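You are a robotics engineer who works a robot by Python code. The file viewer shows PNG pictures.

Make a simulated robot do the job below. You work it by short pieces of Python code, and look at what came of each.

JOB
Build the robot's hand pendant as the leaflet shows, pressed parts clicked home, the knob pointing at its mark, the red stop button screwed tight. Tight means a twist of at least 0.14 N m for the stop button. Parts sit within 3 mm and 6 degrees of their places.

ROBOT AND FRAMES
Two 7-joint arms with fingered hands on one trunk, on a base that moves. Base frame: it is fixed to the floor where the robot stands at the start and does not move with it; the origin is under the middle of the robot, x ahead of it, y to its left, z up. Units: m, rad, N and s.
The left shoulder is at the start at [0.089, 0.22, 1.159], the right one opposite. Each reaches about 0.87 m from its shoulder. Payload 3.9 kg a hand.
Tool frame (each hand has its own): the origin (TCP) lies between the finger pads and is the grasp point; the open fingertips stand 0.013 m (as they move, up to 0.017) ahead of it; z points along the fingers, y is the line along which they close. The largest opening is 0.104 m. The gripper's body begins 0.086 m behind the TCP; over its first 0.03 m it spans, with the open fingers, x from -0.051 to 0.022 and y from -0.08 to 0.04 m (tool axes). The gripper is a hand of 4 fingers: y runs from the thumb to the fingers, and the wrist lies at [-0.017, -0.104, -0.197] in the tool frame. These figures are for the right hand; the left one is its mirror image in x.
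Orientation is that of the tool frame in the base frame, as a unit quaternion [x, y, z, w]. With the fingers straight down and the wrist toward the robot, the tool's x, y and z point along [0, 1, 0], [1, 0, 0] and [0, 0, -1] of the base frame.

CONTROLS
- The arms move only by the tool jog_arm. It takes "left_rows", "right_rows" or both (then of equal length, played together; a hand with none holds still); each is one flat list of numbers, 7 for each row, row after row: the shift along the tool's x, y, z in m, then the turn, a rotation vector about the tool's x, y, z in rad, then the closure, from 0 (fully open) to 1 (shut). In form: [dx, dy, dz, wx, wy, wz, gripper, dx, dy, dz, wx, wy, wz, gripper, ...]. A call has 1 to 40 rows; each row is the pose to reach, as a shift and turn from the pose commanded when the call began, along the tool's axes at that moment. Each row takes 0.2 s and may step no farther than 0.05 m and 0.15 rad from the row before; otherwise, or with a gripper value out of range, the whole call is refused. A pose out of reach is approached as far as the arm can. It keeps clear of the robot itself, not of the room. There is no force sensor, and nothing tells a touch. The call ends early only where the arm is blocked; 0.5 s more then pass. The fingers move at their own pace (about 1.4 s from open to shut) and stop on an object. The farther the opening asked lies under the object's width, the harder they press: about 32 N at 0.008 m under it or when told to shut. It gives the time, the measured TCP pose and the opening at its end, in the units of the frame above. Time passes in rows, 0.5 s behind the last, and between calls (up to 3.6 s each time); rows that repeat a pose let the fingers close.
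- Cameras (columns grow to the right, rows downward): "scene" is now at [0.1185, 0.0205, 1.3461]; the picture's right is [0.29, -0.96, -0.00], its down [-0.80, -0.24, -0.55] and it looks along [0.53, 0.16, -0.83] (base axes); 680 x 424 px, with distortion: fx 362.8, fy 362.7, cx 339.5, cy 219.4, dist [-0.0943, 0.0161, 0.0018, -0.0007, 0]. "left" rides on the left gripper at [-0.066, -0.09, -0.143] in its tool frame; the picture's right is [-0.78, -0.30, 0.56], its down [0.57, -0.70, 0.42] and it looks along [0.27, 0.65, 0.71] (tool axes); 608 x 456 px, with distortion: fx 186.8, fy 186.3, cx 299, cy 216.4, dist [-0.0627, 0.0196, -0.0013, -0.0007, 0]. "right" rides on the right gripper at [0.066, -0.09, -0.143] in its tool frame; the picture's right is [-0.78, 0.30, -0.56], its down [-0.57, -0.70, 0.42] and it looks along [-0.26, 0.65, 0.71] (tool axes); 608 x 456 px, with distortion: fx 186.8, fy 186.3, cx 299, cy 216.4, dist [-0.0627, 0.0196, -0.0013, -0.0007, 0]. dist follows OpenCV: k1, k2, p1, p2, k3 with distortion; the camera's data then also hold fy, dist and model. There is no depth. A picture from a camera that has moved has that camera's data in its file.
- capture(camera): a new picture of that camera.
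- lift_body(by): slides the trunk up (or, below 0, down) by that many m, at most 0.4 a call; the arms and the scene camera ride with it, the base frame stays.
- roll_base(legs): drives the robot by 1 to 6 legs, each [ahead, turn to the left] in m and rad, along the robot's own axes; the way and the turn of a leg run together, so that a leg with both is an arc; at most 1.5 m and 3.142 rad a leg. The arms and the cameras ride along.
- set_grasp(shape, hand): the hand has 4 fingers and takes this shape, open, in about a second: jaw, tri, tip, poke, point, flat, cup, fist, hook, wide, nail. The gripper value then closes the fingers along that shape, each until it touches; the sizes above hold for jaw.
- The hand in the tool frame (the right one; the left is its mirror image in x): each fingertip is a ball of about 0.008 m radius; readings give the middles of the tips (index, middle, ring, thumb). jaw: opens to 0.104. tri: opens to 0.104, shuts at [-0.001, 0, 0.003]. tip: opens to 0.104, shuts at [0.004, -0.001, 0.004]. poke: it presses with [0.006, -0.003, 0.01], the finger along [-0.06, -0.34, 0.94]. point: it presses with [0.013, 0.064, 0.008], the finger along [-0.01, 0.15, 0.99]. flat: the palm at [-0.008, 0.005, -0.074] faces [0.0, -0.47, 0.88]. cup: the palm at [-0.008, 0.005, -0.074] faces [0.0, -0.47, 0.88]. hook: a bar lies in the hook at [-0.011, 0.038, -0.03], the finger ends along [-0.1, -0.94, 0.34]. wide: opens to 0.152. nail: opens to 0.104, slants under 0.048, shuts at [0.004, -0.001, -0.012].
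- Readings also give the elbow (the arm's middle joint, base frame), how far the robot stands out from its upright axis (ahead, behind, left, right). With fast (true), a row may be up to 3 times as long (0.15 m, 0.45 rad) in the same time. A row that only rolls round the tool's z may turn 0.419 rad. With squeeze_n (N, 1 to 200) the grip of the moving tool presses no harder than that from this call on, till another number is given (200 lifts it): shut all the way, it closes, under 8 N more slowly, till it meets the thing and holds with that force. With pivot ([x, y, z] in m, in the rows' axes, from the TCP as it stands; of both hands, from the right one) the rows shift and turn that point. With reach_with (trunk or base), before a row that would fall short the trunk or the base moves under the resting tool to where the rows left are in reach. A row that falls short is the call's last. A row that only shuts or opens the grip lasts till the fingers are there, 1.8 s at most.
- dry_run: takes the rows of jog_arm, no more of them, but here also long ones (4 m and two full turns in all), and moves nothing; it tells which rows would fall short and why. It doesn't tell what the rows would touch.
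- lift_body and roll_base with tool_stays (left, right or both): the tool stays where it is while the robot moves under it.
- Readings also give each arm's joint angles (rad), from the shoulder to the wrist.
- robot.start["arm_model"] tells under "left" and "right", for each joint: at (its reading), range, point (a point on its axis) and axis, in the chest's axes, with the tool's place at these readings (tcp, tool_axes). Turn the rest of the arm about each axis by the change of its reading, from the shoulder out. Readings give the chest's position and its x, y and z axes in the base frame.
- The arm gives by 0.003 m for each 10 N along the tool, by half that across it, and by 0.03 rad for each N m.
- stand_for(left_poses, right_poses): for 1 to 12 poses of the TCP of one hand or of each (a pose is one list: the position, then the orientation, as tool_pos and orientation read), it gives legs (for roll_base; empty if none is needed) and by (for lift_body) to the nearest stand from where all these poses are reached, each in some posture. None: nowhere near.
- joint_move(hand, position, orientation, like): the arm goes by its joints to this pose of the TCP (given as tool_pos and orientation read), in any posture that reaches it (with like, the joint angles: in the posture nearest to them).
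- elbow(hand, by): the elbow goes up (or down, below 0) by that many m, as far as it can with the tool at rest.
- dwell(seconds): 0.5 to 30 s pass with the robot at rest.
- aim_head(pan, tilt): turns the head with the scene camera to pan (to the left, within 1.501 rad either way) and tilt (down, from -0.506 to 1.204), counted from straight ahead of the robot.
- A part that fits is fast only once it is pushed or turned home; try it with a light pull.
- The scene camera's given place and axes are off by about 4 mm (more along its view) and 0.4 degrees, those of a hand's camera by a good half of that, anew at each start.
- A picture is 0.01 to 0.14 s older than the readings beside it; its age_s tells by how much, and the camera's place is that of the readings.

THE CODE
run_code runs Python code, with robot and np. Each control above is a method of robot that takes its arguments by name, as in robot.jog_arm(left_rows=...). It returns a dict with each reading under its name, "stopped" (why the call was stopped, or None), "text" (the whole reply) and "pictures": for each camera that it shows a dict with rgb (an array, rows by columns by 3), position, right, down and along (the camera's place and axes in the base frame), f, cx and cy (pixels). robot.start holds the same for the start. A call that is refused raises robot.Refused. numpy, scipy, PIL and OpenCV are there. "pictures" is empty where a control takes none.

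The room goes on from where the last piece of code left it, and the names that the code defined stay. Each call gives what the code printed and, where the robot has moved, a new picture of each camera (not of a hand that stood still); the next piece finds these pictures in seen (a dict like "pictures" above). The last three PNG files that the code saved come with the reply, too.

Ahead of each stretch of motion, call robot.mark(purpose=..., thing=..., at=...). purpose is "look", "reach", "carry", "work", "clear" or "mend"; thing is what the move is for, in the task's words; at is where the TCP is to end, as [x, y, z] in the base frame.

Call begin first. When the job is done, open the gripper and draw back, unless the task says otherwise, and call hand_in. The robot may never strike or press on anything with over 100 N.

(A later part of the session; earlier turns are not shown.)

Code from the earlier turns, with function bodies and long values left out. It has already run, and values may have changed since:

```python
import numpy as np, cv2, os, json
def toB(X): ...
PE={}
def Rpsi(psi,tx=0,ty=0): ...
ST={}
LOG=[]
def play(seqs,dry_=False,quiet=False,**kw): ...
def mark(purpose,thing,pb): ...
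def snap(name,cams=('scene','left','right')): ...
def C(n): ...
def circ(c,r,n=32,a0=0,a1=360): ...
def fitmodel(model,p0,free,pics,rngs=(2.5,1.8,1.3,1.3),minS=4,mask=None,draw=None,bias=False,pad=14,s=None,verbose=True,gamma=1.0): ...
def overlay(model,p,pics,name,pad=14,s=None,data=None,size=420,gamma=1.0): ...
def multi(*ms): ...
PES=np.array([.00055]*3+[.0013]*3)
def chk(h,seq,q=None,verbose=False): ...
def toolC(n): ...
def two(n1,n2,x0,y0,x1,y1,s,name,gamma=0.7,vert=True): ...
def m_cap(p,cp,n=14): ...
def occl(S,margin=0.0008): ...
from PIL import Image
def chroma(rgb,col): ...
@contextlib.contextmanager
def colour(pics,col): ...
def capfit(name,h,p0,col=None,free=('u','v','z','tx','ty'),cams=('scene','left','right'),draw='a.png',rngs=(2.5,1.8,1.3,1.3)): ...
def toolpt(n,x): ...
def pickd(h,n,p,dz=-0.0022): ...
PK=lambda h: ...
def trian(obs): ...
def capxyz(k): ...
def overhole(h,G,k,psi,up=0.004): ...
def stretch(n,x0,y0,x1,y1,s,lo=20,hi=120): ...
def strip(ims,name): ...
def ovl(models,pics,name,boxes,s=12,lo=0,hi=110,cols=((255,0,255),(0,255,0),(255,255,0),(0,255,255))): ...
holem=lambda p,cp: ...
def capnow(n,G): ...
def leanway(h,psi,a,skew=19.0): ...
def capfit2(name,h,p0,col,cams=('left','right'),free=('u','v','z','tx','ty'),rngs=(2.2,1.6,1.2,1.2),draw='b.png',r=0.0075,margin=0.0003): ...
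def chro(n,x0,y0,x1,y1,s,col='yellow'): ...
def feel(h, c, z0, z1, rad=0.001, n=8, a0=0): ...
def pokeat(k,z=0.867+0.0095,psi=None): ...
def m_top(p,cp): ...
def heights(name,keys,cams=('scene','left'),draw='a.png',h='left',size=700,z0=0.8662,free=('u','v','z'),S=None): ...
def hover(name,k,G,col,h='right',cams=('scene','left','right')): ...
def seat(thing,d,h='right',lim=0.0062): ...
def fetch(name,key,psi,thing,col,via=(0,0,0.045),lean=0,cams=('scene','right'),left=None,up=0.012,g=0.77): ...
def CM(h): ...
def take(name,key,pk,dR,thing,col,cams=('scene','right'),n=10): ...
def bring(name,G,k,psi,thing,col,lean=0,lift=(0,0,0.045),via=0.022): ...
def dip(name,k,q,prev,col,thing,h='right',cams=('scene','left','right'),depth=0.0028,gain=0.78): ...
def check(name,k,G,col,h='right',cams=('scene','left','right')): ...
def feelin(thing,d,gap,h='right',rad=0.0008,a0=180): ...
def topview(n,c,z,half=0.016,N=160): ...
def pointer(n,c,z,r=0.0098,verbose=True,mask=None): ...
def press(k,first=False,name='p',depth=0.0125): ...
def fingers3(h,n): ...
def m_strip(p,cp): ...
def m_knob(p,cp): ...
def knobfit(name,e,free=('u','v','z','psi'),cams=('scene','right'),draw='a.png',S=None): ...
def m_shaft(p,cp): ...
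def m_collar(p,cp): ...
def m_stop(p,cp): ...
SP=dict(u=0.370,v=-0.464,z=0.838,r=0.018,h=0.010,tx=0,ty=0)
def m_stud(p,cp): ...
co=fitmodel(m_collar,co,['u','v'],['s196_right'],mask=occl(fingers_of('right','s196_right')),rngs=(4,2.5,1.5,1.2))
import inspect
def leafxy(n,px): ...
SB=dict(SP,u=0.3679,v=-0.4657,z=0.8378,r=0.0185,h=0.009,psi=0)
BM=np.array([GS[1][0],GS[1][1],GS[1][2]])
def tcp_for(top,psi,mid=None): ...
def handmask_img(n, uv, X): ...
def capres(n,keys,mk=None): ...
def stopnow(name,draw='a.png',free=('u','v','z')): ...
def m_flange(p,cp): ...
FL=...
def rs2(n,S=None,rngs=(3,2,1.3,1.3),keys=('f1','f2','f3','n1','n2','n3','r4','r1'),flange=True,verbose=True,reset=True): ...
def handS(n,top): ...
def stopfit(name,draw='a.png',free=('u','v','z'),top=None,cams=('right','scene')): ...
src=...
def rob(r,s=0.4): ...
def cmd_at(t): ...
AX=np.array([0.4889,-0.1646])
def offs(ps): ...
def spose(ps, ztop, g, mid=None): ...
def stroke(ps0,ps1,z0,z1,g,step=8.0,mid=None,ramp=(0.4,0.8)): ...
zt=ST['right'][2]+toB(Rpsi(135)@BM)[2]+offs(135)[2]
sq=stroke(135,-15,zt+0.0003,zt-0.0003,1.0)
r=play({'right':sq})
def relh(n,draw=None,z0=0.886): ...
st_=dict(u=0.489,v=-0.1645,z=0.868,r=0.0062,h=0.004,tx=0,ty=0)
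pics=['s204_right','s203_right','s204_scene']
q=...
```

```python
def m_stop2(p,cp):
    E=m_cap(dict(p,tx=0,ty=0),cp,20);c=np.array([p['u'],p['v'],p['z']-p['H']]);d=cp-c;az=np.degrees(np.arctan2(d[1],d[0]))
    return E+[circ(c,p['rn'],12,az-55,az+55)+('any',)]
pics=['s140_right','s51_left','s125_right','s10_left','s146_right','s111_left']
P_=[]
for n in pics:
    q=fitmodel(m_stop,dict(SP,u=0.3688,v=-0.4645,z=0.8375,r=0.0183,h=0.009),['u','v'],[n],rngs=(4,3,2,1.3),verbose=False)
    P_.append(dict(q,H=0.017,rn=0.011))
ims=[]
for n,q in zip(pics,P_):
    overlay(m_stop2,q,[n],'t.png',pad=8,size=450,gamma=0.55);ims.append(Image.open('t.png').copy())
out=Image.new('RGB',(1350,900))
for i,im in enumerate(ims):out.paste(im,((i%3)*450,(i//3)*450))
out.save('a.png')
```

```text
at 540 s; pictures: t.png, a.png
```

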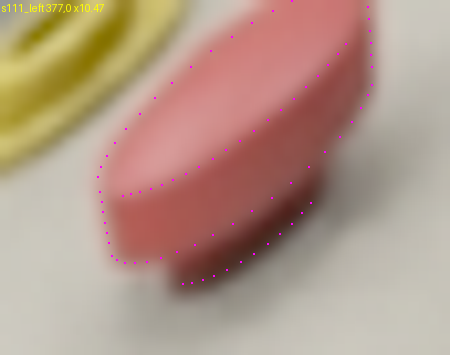

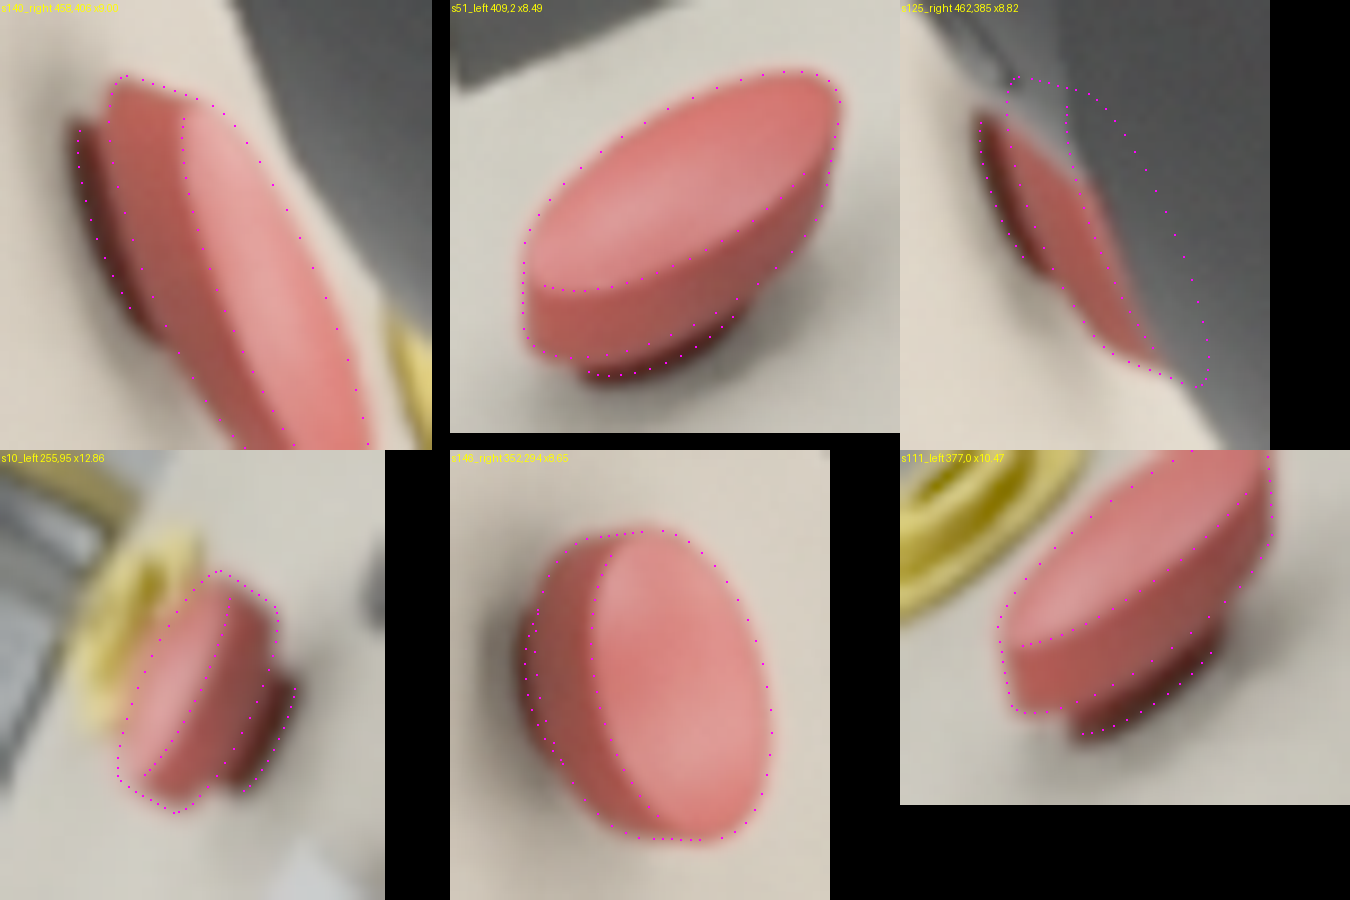

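```python
ZT=0.8866     # button's top now
OM=np.array([BM[0],0.0003,BM[2]])
s0=ST['right'].copy()
a=spose(-15,ZT-0.0012,0.78);b=spose(-15,ZT,0.57);c=spose(-15,ZT,0.57,OM)
ret=stroke(-15,135,ZT,ZT,0.57,mid=OM)
sq=np.vstack([a,b,c,ret]);print(chk('right',sq),play({'right':sq},dry_=True)[:40])
mark('reach','red stop button',sq[-1,:3])
r=play({'right':sq});print(np.array(r['right_fingertips'])*1e3)
snap('s210');e=stopfit('s210',top=np.r_[AX,ZT]);relh('s210_right')
```

```text
{'wall': 0.549, 'fence': 0.169, 'elbow_bench': 0.112, 'j6': -1.726, 'lim': 0.281} every row is in reach
right fingertips a
right t 545.2 tcp [ 0.4908 -0.1656  0.8839] psi 135.2 off mm [0.6 0.7 3.5] deg [ 0.38 -0.15  0.19] gap 0.0437 stopped None
[[  9.9  29.6   4.9]
 [-11.2  30.3   3.8]
 [-30.5  -6.9 -53.7]
 [  0.2 -31.    1.8]]
rs2 s210_right [ 0.7 -1.7 -0.   1.9 -0.2 -1. ] n 234 parts 7 med 0.27
rs2 s210_scene [-0.3 -0.  -0.4 -0.1 -1.2 -0.6] n 304 parts 9 med 0.19
carried {'u': 489.84, 'v': -165.13, 'z': 886.86, 'psi': 114.98, 'tx': 0.06, 'ty': -0.53}
{'u': 488.9, 'v': -165.3, 'z': 886.3, 'r': 18.5, 'h': 9.0, 'tx': 0.0, 'ty': 0.0, 'psi': 0.0} med 0.11 n [31, 20]
s210_right flange 489.3 -165.2 button top 886.26 side -0.43
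at 545 s; pictures: scene, right, a.png
```

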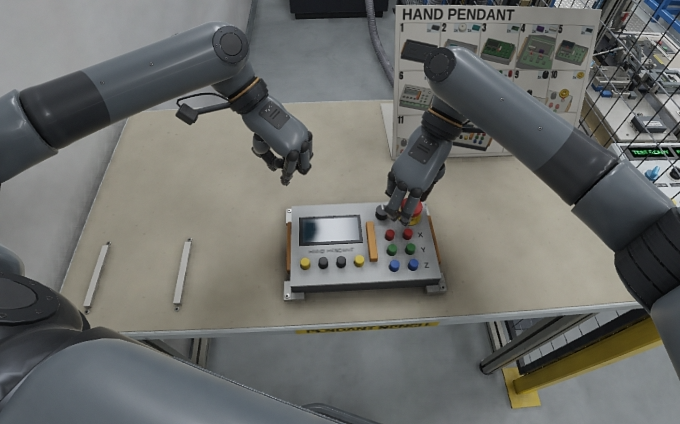

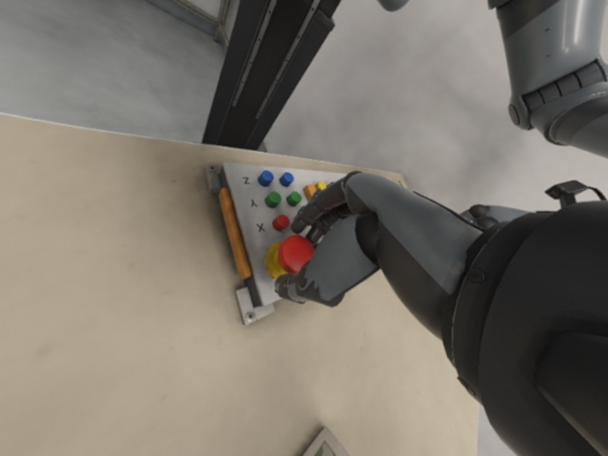

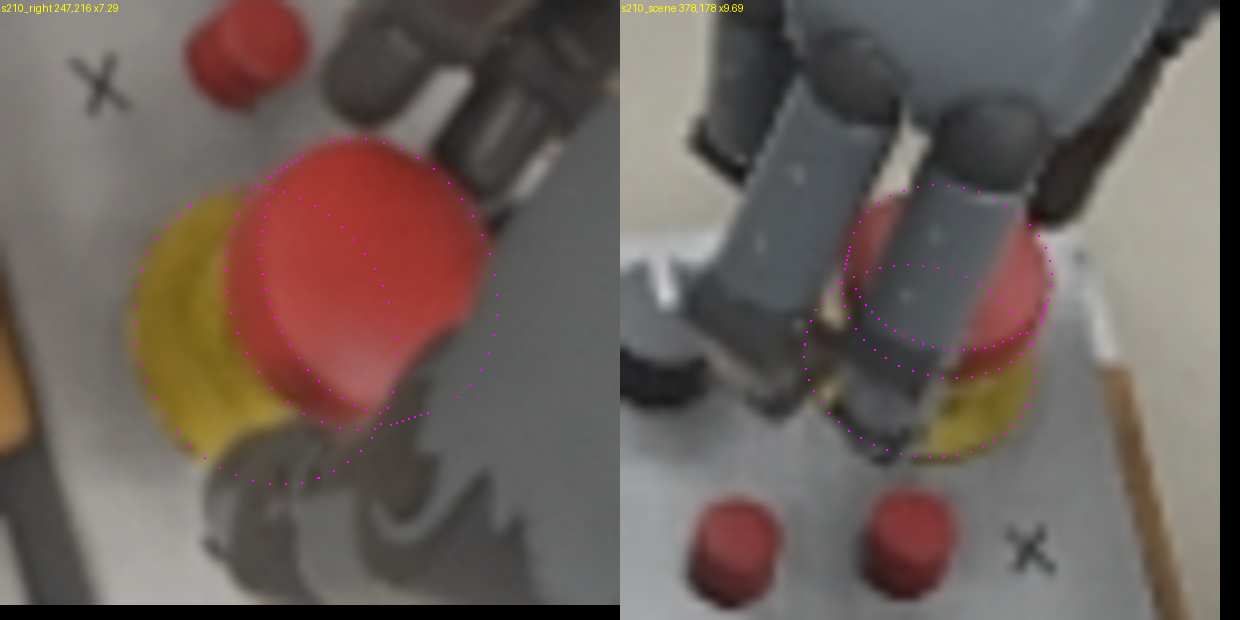

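```python
def turn(zt,push=0.0025,sink=0.0008,ps0=135,ps1=-15,n=None,g=1.0):
    a=ST['right'].copy();a[6]=g
    st=stroke(ps0,ps1,zt-push,zt-push-sink,g);st[0,2]+=push*0.5
    sq=np.vstack([a,st]);t=play({'right':sq},dry_=True);assert t.startswith('every row'),t
    mark('work','red stop button',sq[-1,:3])
    r=play({'right':sq},**({'squeeze_n':n} if n else {}));print(np.round(np.array(r['right_fingertips'])[[0,1,3]]*1e3,1).tolist());return r
def back(zt,ps0=-15,ps1=135,g=0.57,lift=0.0):
    a=spose(ps0,zt-0.0012,0.78);b=spose(ps0,zt,g);c=spose(ps0,zt,g,OM)
    ret=stroke(ps0,ps1,zt,zt,g,mid=OM);ret[:,2]+=lift*np.minimum(1,2.5*np.sin(np.pi*np.arange(1,len(ret)+1)/len(ret)))
    sq=np.vstack([a,b,c,ret]);t=play({'right':sq},dry_=True);assert t.startswith('every row'),t
    mark('reach','red stop button',sq[-1,:3]);return play({'right':sq})
r=turn(0.8864)
snap('s211');e=stopfit('s211',cams=('right',),free=('u','v'));relh('s211_right')
```

```text
right t 550.3 tcp [ 0.4916 -0.1643  0.8825] psi -14.7 off mm [-0.5  0.6  4.7] deg [ 0.41 -0.56  0.33] gap 0.0295 stopped None
[[9.3, 22.7, 3.3], [-10.8, 22.1, 2.0], [-0.1, -24.9, 3.2]]
rs2 s211_right [ 0.4  0.4 -1.5  0.5 -2.5 -3.3] n 256 parts 8 med 0.19
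carried {'u': 488.82, 'v': -165.52, 'z': 884.98, 'psi': -34.75, 'tx': 0.5, 'ty': 0.13}
{'u': 488.7, 'v': -164.8, 'z': 886.0, 'r': 18.5, 'h': 9.0, 'tx': 0.0, 'ty': 0.0, 'psi': 0.0} med 0.19 n [26]
s211_right flange 488.4 -165.3 button top 885.63 side -0.60
at 550 s; pictures: scene, right, a.png
```

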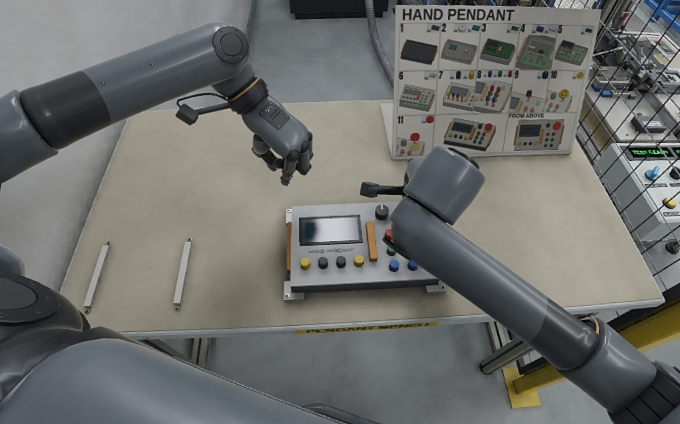

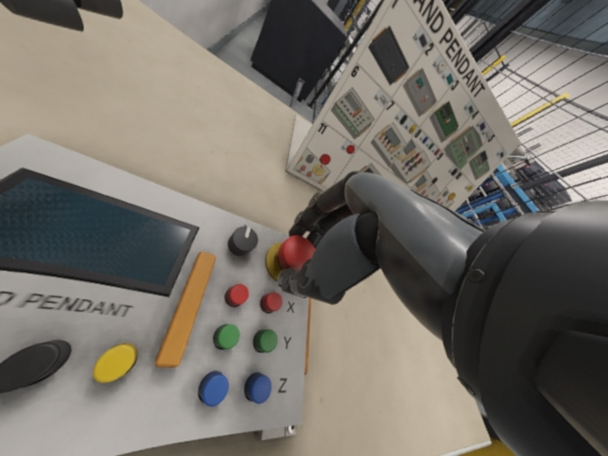

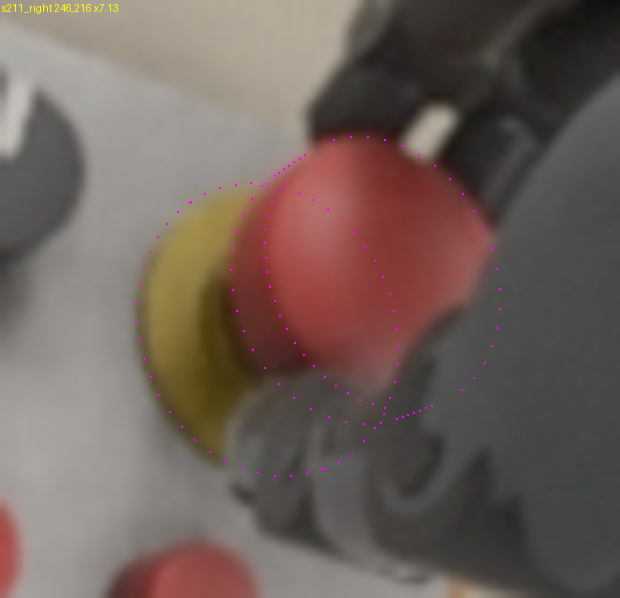

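```python
r=back(0.8850)
snap('s212');e=stopfit('s212',top=np.r_[AX,0.885]);relh('s212_right',z0=0.885)
```

```text
right t 555.6 tcp [ 0.4903 -0.1674  0.8817] psi 135.0 off mm [ 0.1 -1.2  2.9] deg [ 0.38 -0.15  0.03] gap 0.0447 stopped None
rs2 s212_right [ 0.3 -1.7 -0.1  1.8 -0.4 -0.9] n 219 parts 6 med 0.27
rs2 s212_scene [-0.1  0.1 -0.3 -0.3 -0.9 -0.5] n 307 parts 9 med 0.19
carried {'u': 490.06, 'v': -166.43, 'z': 885.0, 'psi': 114.82, 'tx': 0.09, 'ty': -0.59}
{'u': 489.2, 'v': -165.1, 'z': 885.7, 'r': 18.5, 'h': 9.0, 'tx': 0.0, 'ty': 0.0, 'psi': 0.0} med 0.18 n [33, 19]
s212_right flange 489.4 -165.6 button top 886.38 side 0.04
at 556 s; pictures: scene, right, a.png
```

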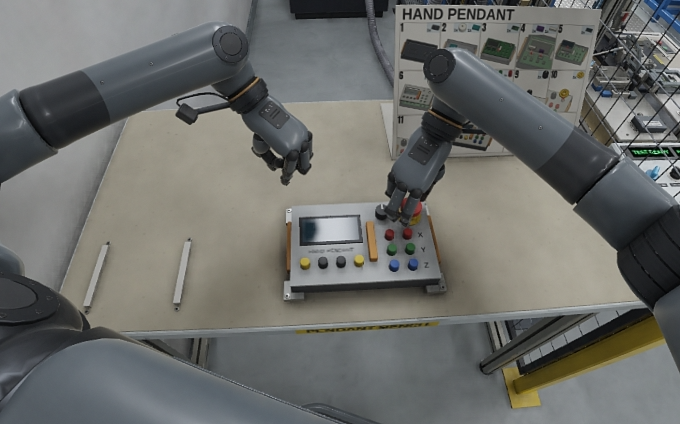

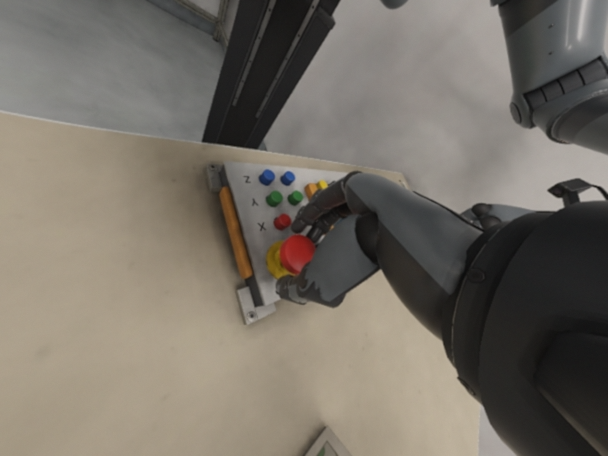

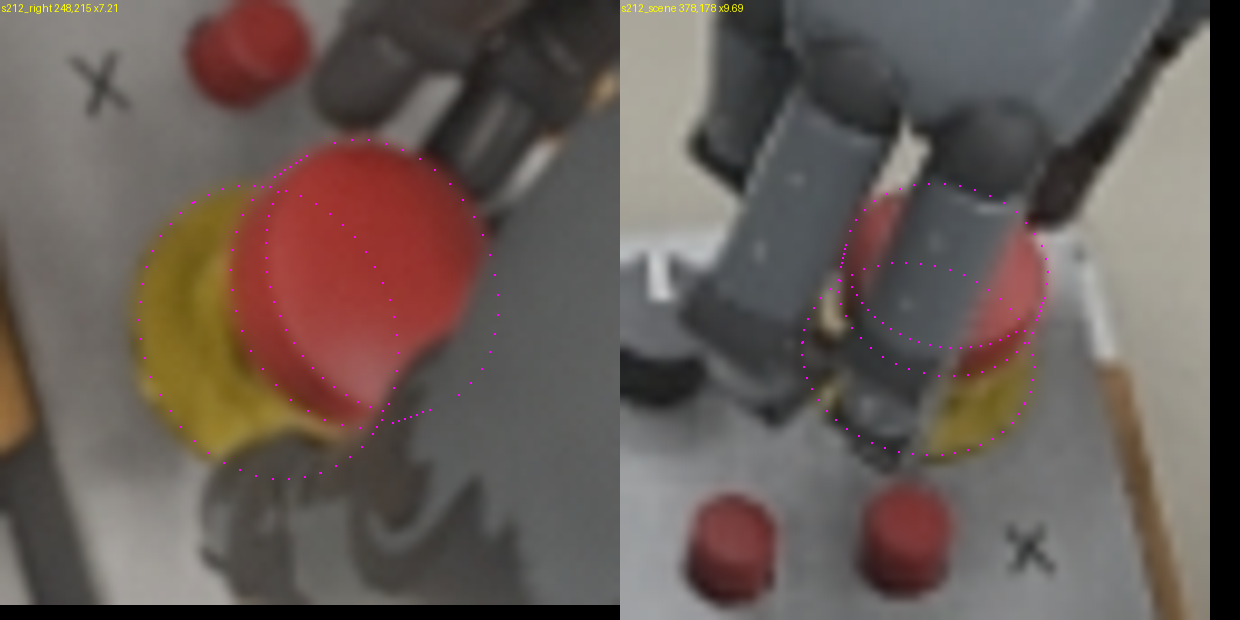

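```python
r=turn(0.8854)
snap('s213');e=stopfit('s213',cams=('right',),free=('u','v'));relh('s213_right',z0=0.885)
```

```text
right t 560.8 tcp [ 0.4908 -0.1654  0.8807] psi -14.9 off mm [-1.3 -0.4  3.9] deg [ 0.41 -0.31  0.09] gap 0.0285 stopped None
[[9.3, 21.4, 5.0], [-11.2, 22.0, 3.9], [0.9, -25.2, 3.1]]
rs2 s213_right [ 0.1 -0.4 -0.8  0.1  0.1 -0.1] n 259 parts 8 med 0.27
carried {'u': 488.89, 'v': -165.03, 'z': 883.96, 'psi': -35.14, 'tx': 0.51, 'ty': 0.19}
{'u': 489.1, 'v': -165.0, 'z': 885.0, 'r': 18.5, 'h': 9.0, 'tx': 0.0, 'ty': 0.0, 'psi': 0.0} med 0.21 n [28]
s213_right flange 488.6 -164.6 button top 885.95 side -0.05
at 561 s; pictures: scene, right, a.png
```

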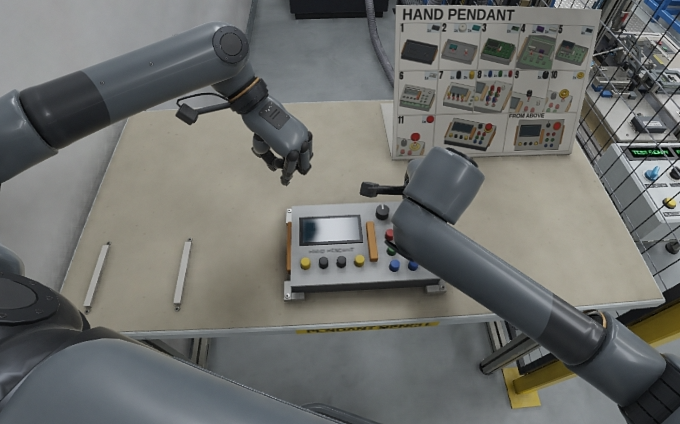

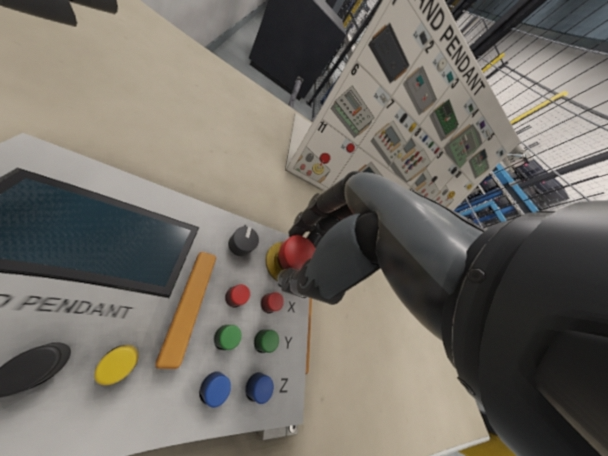

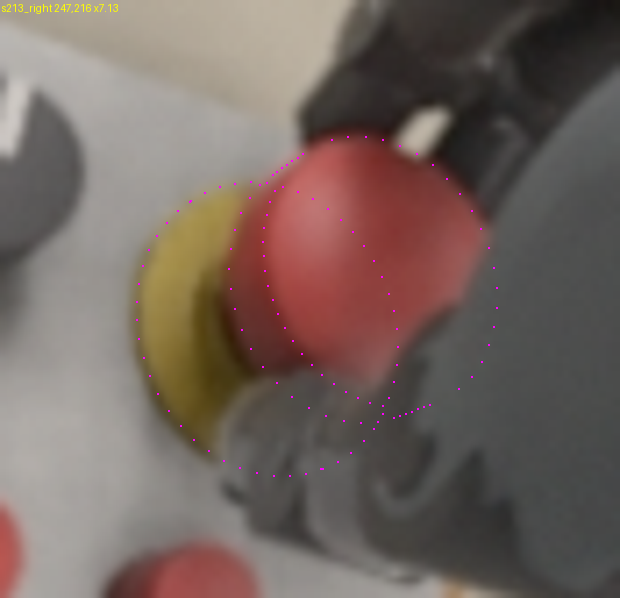

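```python
AX2=np.array([0.4889,-0.1648])
def absh(n,z0=0.886,S=None,verbose=True):
    hn=n.split('_')[0]+'_right'
    S=fingers3('right',hn) if S is None else S
    rs2(n,S+[(np.r_[AX,z0-0.004],0.0185)],flange=False,verbose=False)
    mkb=occl(S,0.001);cp=toB(C(n)['position']);d=np.r_[cp[:2]-AX];d/=np.linalg.norm(d);t=np.array([-d[1],d[0]])
    def mod(p,cp):return m_stop(dict(SB,u=AX2[0]+p['s']*t[0],v=AX2[1]+p['s']*t[1],z=p['z'],r=p['r'],_top=None),cp)
    with colour([n],'red'):b=fitmodel(mod,dict(s=0.,z=z0,r=0.0185),['s','z'],[n],rngs=(2.5,1.5,1.3),mask=mkb,verbose=False)
    def mod2(p,cp):return m_stop(dict(SB,u=AX2[0]+p['s']*t[0],v=AX2[1]+p['s']*t[1],z=p['z'],r=p['r']),cp)
    b2=fitmodel(mod2,b,['s','z'],[n],rngs=(1.5,1.3),mask=mkb,verbose=False)
    if verbose:print(n,'top %.2f side %.2f | luma %.2f %.2f | tool %.2f'%(b['z']*1e3,b['s']*1e3,b2['z']*1e3,b2['s']*1e3,toolpt(hn,BM)[2]*1e3))
    return b['z']
for k in (209,211,213):absh('s%d_right'%k)
for k in (208,210,212):absh('s%d_right'%k)
for k in (208,210,212):absh('s%d_scene'%k)
ims=[stretch('s%d_right'%k,255,225,325,295,7,0,230) for k in (209,211,213)];strip(ims,'a.png')
```

```text
s209_right top 886.49 side 0.17 | luma 887.18 0.36 | tool 886.39
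s211_right top 885.95 side 0.21 | luma 886.39 0.36 | tool 884.94
s213_right top 885.35 side 0.05 | luma 885.93 0.26 | tool 883.84
s208_right top 886.18 side -0.38 | luma 886.79 -0.36 | tool 886.86
s210_right top 885.01 side -0.13 | luma 885.35 -0.12 | tool 887.00
s212_right top 884.43 side 0.11 | luma 885.04 0.29 | tool 884.99
s208_scene top 885.44 side 0.17 | luma 887.25 0.24 | tool 886.86
s210_scene top 885.46 side 0.49 | luma 887.01 0.49 | tool 887.00
s212_scene top 885.91 side 0.22 | luma 886.50 -0.04 | tool 884.99
at 561 s; pictures: a.png
```

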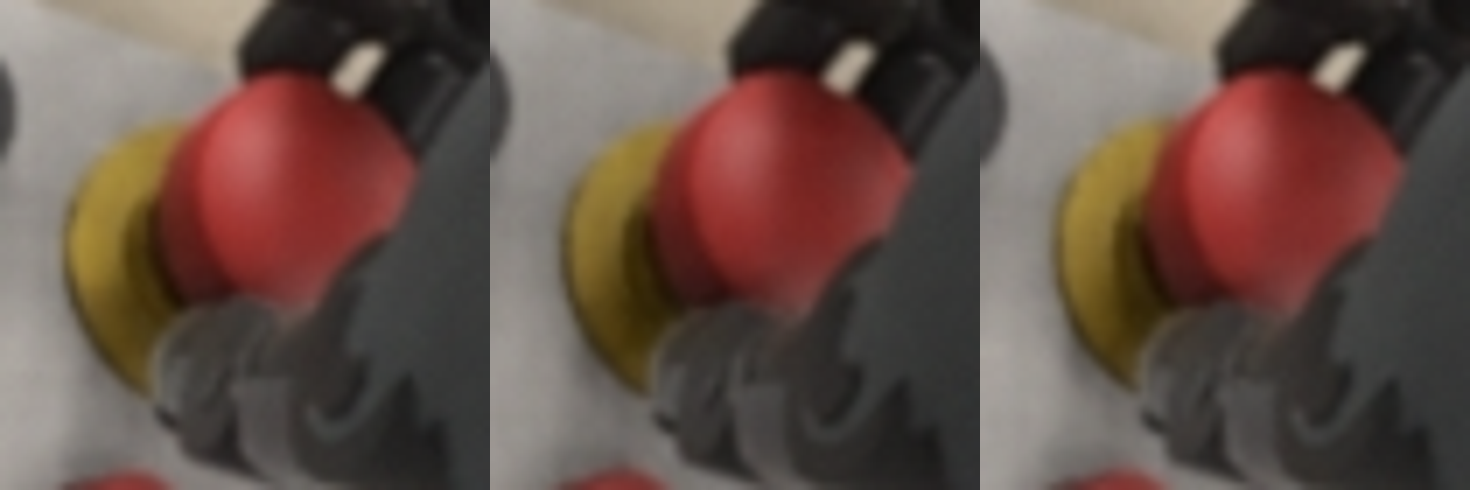

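```python
ss=np.vstack([stroke(-15,145,0.8846,0.8846,0.57)]);print(chk('right',ss))
r=back(0.8846,-15,145);print(r['right_joint angles'])
snap('s214');absh('s214_right',0.884)
r=turn(0.8846,push=0.0022,ps0=145,ps1=-30);print(r['right_joint angles'],toB(r['right_elbow']))
snap('s215');absh('s215_right',0.8845)
```

```text
{'wall': 0.553, 'fence': 0.16, 'elbow_bench': 0.12, 'j6': -1.773, 'lim': 0.234}
right t 566.1 tcp [ 0.4891 -0.166   0.883 ] psi 145.0 off mm [-1.2  0.4  4.6] deg [ 0.5  -0.09  0.04] gap 0.0437 stopped None
[1.206, 0.298, -1.072, 1.105, 1.798, -1.785, -1.88]
s214_right top 884.00 side -0.26 | luma 884.01 -0.25 | tool 885.16
right t 572.0 tcp [ 0.4914 -0.166   0.8812] psi -29.9 off mm [-0.9 -0.6  4.9] deg [ 0.19 -0.54  0.09] gap 0.0276 stopped None
[[8.6, 22.4, 3.5], [-11.4, 21.9, 3.7], [-0.5, -25.7, 2.7]]
[0.653, 0.386, -1.082, 1.881, 0.113, -1.669, 1.407] [ 0.1471 -0.3679  0.9982]
s215_right top 884.84 side 0.03 | luma 885.11 0.17 | tool 883.44
at 572 s; pictures: scene, right
```

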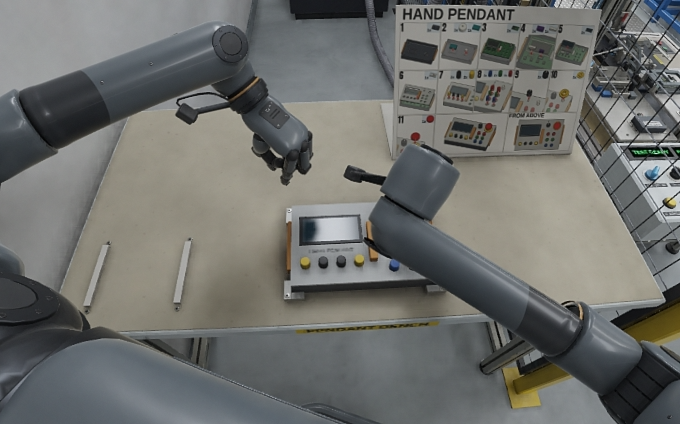

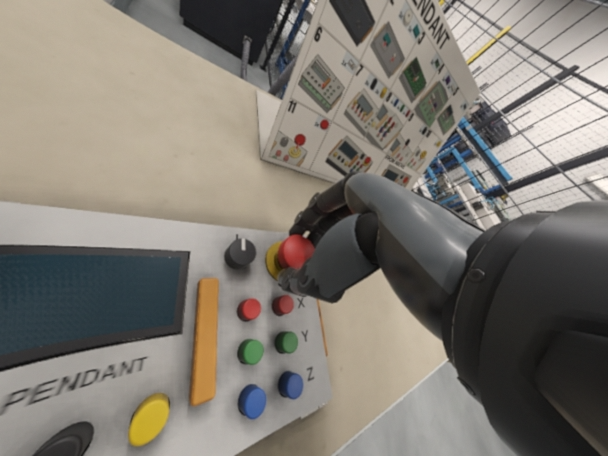

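```python
r=back(0.8838,-30,145)
snap('s216');absh('s216_right',0.8835)
r=turn(0.8838,push=0.0012,ps0=145,ps1=-30)
snap('s217');absh('s217_right',0.884)
```

```text
right t 577.9 tcp [ 0.4903 -0.1669  0.881 ] psi 145.0 off mm [-0.1 -0.5  3.4] deg [ 0.47  0.02 -0.05] gap 0.0429 stopped None
s216_right top 882.85 side -0.41 | luma 882.96 -0.35 | tool 884.51
right t 584.0 tcp [ 0.4898 -0.1656  0.8807] psi -29.9 off mm [-2.5 -0.3  4.2] deg [ 0.48 -0.68  0.09] gap 0.0313 stopped None
[[9.3, 22.3, 4.3], [-11.0, 22.4, 3.2], [-0.8, -24.2, 2.7]]
s217_right top 883.76 side -0.03 | luma 884.43 0.08 | tool 883.16
at 584 s; pictures: scene, right
```

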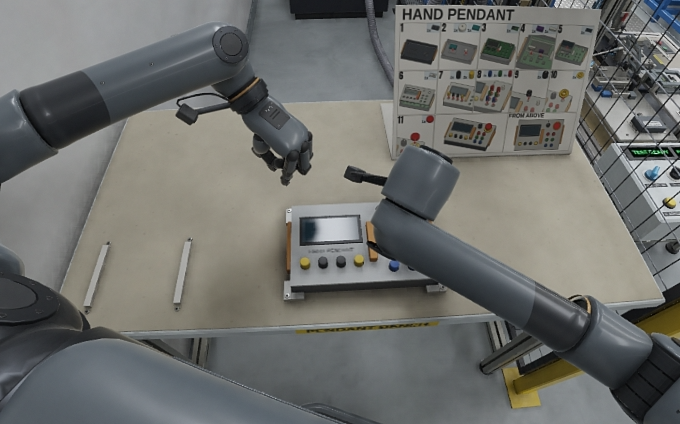

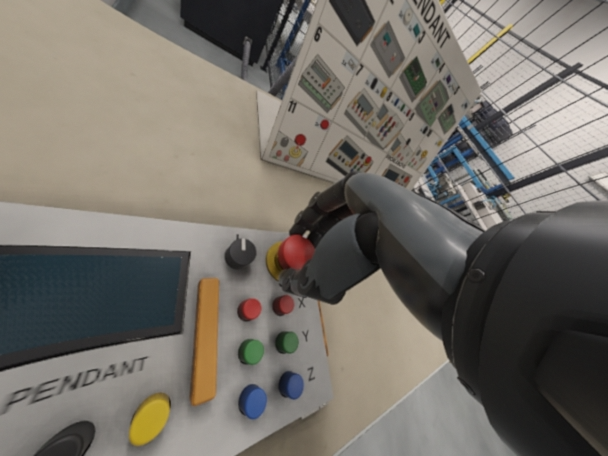

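```python
r=back(0.8828,-30,145,lift=0.002)
snap('s218');absh('s218_right',0.8825)
r=turn(0.8828,push=0.0012,ps0=145,ps1=-30)
snap('s219');absh('s219_right',0.883)
```

```text
right t 589.8 tcp [ 0.4886 -0.1671  0.8812] psi 145.2 off mm [-1.8 -0.7  4.6] deg [ 0.4  -0.12  0.2 ] gap 0.0445 stopped None
s218_right top 883.01 side -0.20 | luma 882.90 -0.23 | tool 883.89
right t 596.0 tcp [ 0.4903 -0.1639  0.8799] psi -29.8 off mm [-2.   1.4  4.4] deg [ 0.48 -0.32  0.16] gap 0.0323 stopped None
[[8.7, 22.3, 2.5], [-11.9, 21.4, 2.4], [0.1, -25.7, 3.2]]
s219_right top 882.64 side -0.11 | luma 883.78 0.11 | tool 882.50
at 596 s; pictures: scene
```

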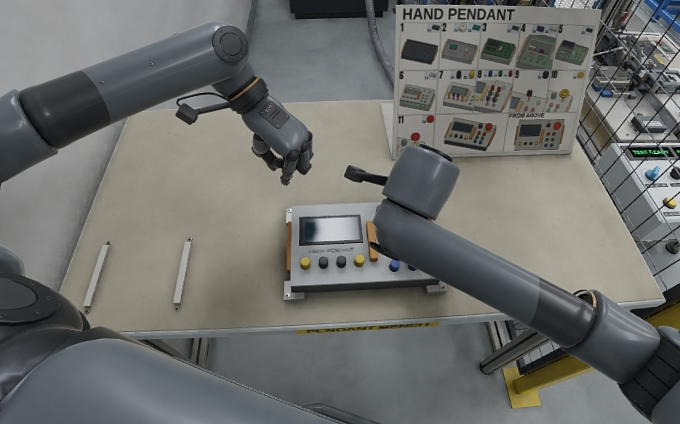

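```python
r=back(0.8820,-30,145,lift=0.002)
snap('s220');absh('s220_right',0.882)
r=turn(0.8820,push=0.0012,sink=0.0004,ps0=145,ps1=55)
snap('s221');absh('s221_right',0.882);absh('s221_scene',0.882)
ims=[stretch('s%d_right'%k,255,205,335,305,6,0,200) for k in (217,219,221)];strip(ims,'a.png')
```

```text
right t 601.9 tcp [ 0.4896 -0.167   0.8792] psi 145.1 off mm [-0.8 -0.6  3.4] deg [ 0.36 -0.01  0.11] gap 0.0444 stopped None
s220_right top 881.74 side -0.44 | luma 881.35 -0.32 | tool 882.76
right t 605.8 tcp [ 0.4892 -0.1635  0.8778] psi 55.3 off mm [-1.2  0.7  3.1] deg [0.   0.   0.27] gap 0.0297 stopped None
[[9.8, 21.2, 4.5], [-10.9, 21.3, 4.7], [-0.6, -27.0, 2.9]]
s221_right top 882.25 side -0.16 | luma 881.61 -0.50 | tool 880.99
s221_scene top 882.28 side 0.05 | luma 882.50 0.54 | tool 880.99
at 606 s; pictures: scene, right, a.png
```

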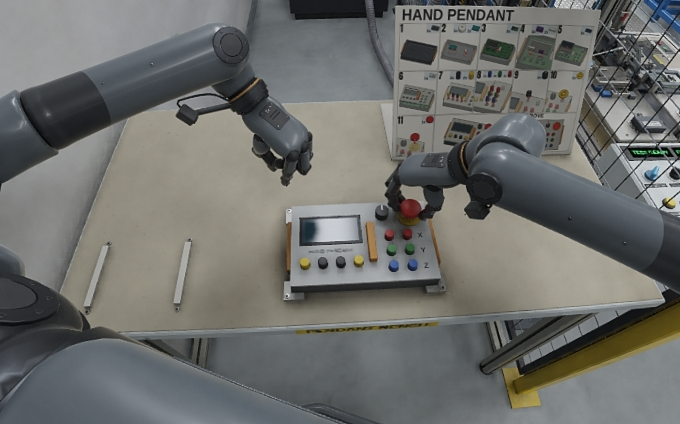

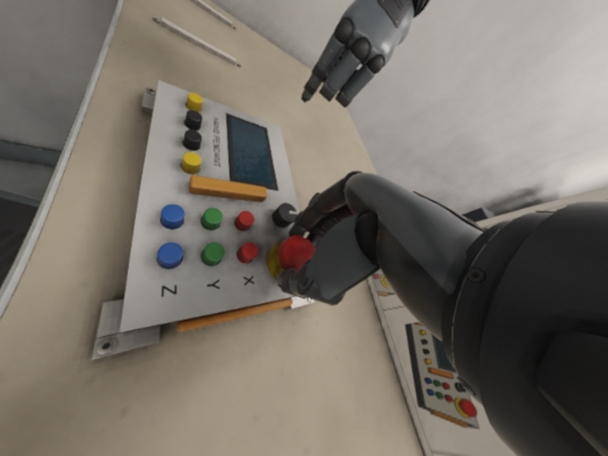

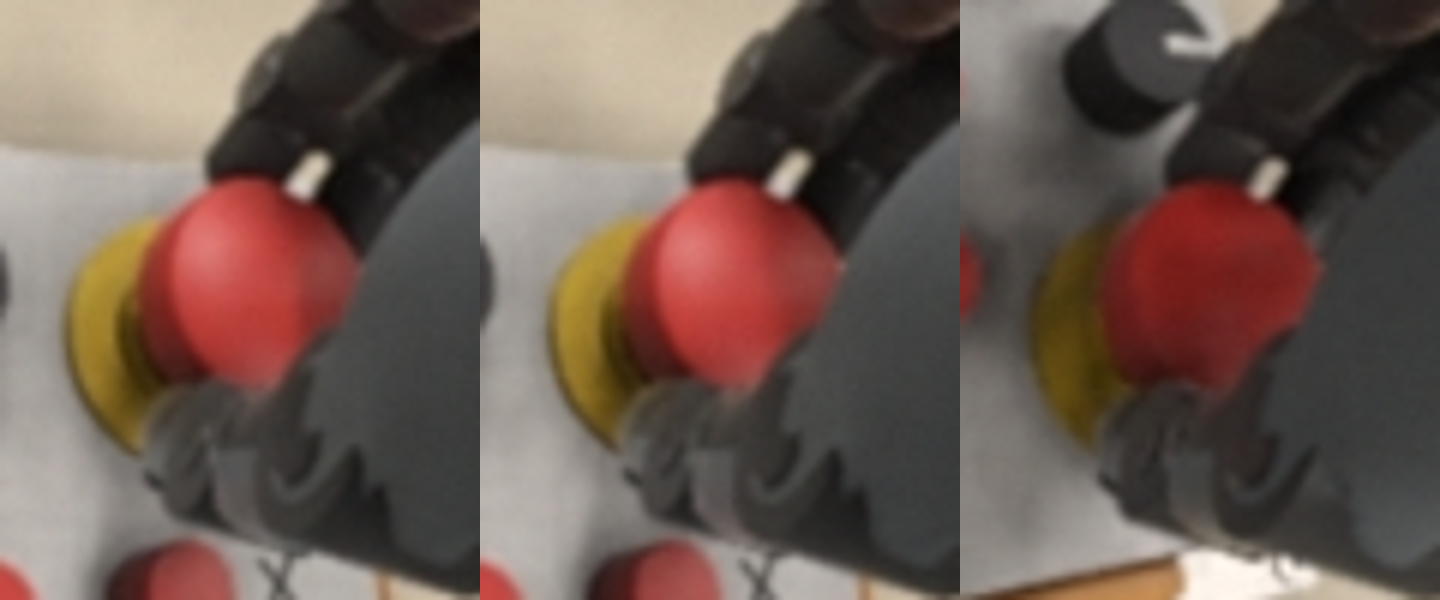

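```python
def cont(ps0,ps1,z0,z1,step=8.0,n=None):
    sq=stroke(ps0,ps1,z0,z1,1.0,step=step) if abs(ps1-ps0)>3*step else np.array([spose(ps0+(ps1-ps0)*t,z0+(z1-z0)*t,1.0) for t in np.linspace(0,1,int(np.ceil(abs(ps1-ps0)/step))+1)[1:]])
    t=play({'right':sq},dry_=True);assert t.startswith('every row'),t
    mark('work','red stop button',sq[-1,:3])
    r=play({'right':sq},**({'squeeze_n':n} if n else {}));print(np.round(np.array(r['right_fingertips'])[[0,1,3]]*1e3,1).tolist());return r
r=cont(55,-30,0.8804,0.8800)
snap('s222');absh('s222_right',0.882)
ims=[stretch('s%d_right'%k,255,205,335,305,6,0,200) for k in (217,219,222)];strip(ims,'a.png')
```

```text
right t 608.7 tcp [ 0.4901 -0.1693  0.8792] psi -29.6 off mm [-2.2 -4.   4.5] deg [ 0.04 -0.47  0.41] gap 0.0288 stopped None
[[9.8, 21.2, 4.5], [-10.9, 15.5, 1.8], [-3.1, -25.4, 1.7]]
s222_right top 882.06 side -0.00 | luma 883.14 0.03 | tool 881.66
at 609 s; pictures: scene, right, a.png
```

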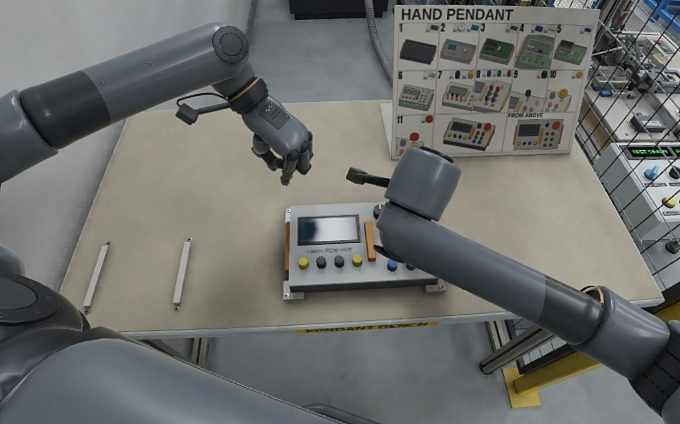

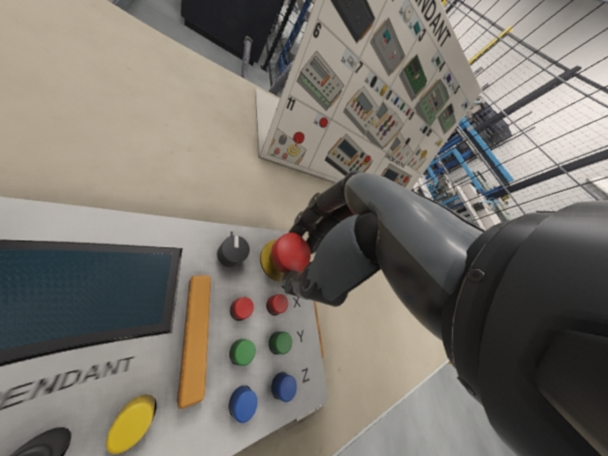

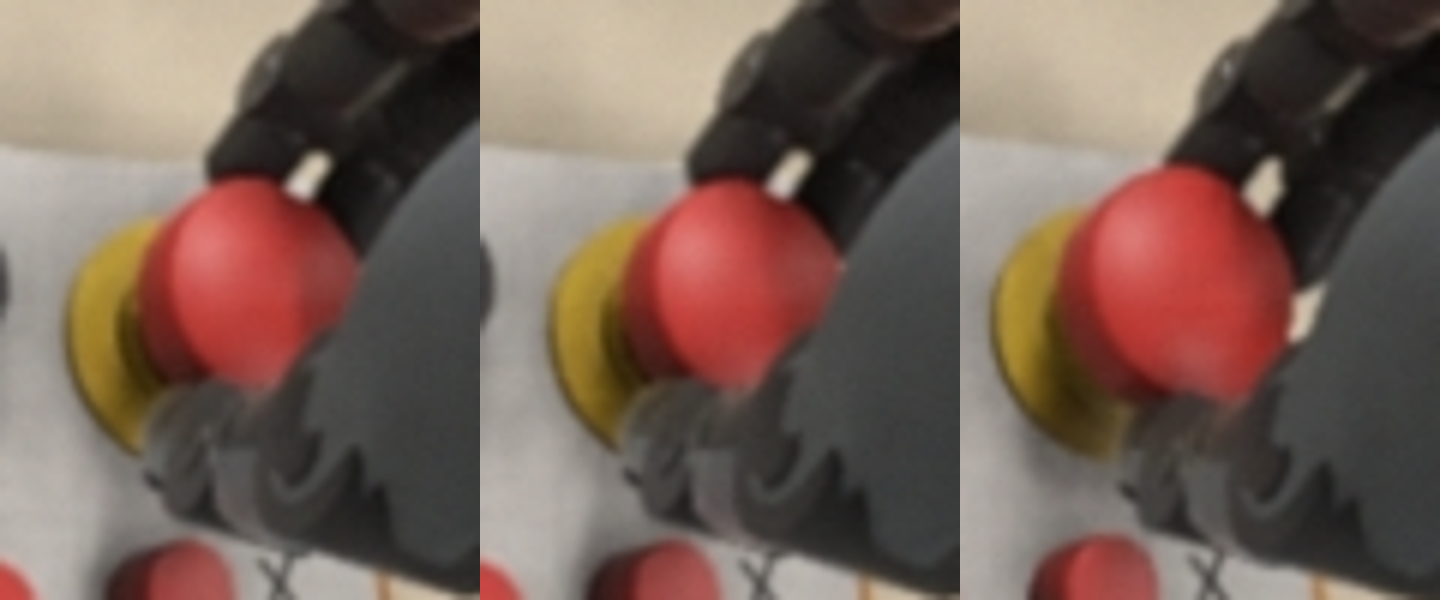

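```python
def toolang(n):
    P,R=toolC(n);y=toB(R[:,1]);return np.degrees(np.arctan2(y[1],y[0]))
for k in (215,217,219,222):
    n='s%d_right'%k;pe=PE[n].copy();a=toolpt(n,BM);an=toolang(n);PE.pop(n);b=toolpt(n,BM);bn=toolang(n);PE[n]=pe
    print(k,'vs pendant',np.round(a*1e3,1),round(an,2),' by readings',np.round(b*1e3,1),round(bn,2),np.round(pe*1e3,1))
two('s219_scene','s222_scene',270,190,460,310,6,'a.png',gamma=0.9)
```

```text
215 vs pendant [ 488.2 -165.8  883.4] -29.92  by readings [ 489.8 -166.4  882.9] -29.93 [ 0.   0.9 -1.4 -1.2 -0.4 -1. ]
217 vs pendant [ 488.2 -165.6  883.2] -29.91  by readings [ 488.8 -166.2  882.8] -29.94 [-0.1  0.2 -0.8 -0.4 -0.6 -0.8]
219 vs pendant [ 488.6 -164.9  882.5] -29.79  by readings [ 489.3 -165.2  882. ] -29.84 [ 0.2  0.4 -0.8 -0.1 -0.5 -1.1]
222 vs pendant [ 487.2 -172.3  881.7] -29.58  by readings [ 488.1 -170.4  881.2] -29.65 [ 1.8  0.9  0.3  0.1  0.3 -2. ]
at 609 s; pictures: t.png, a.png
```

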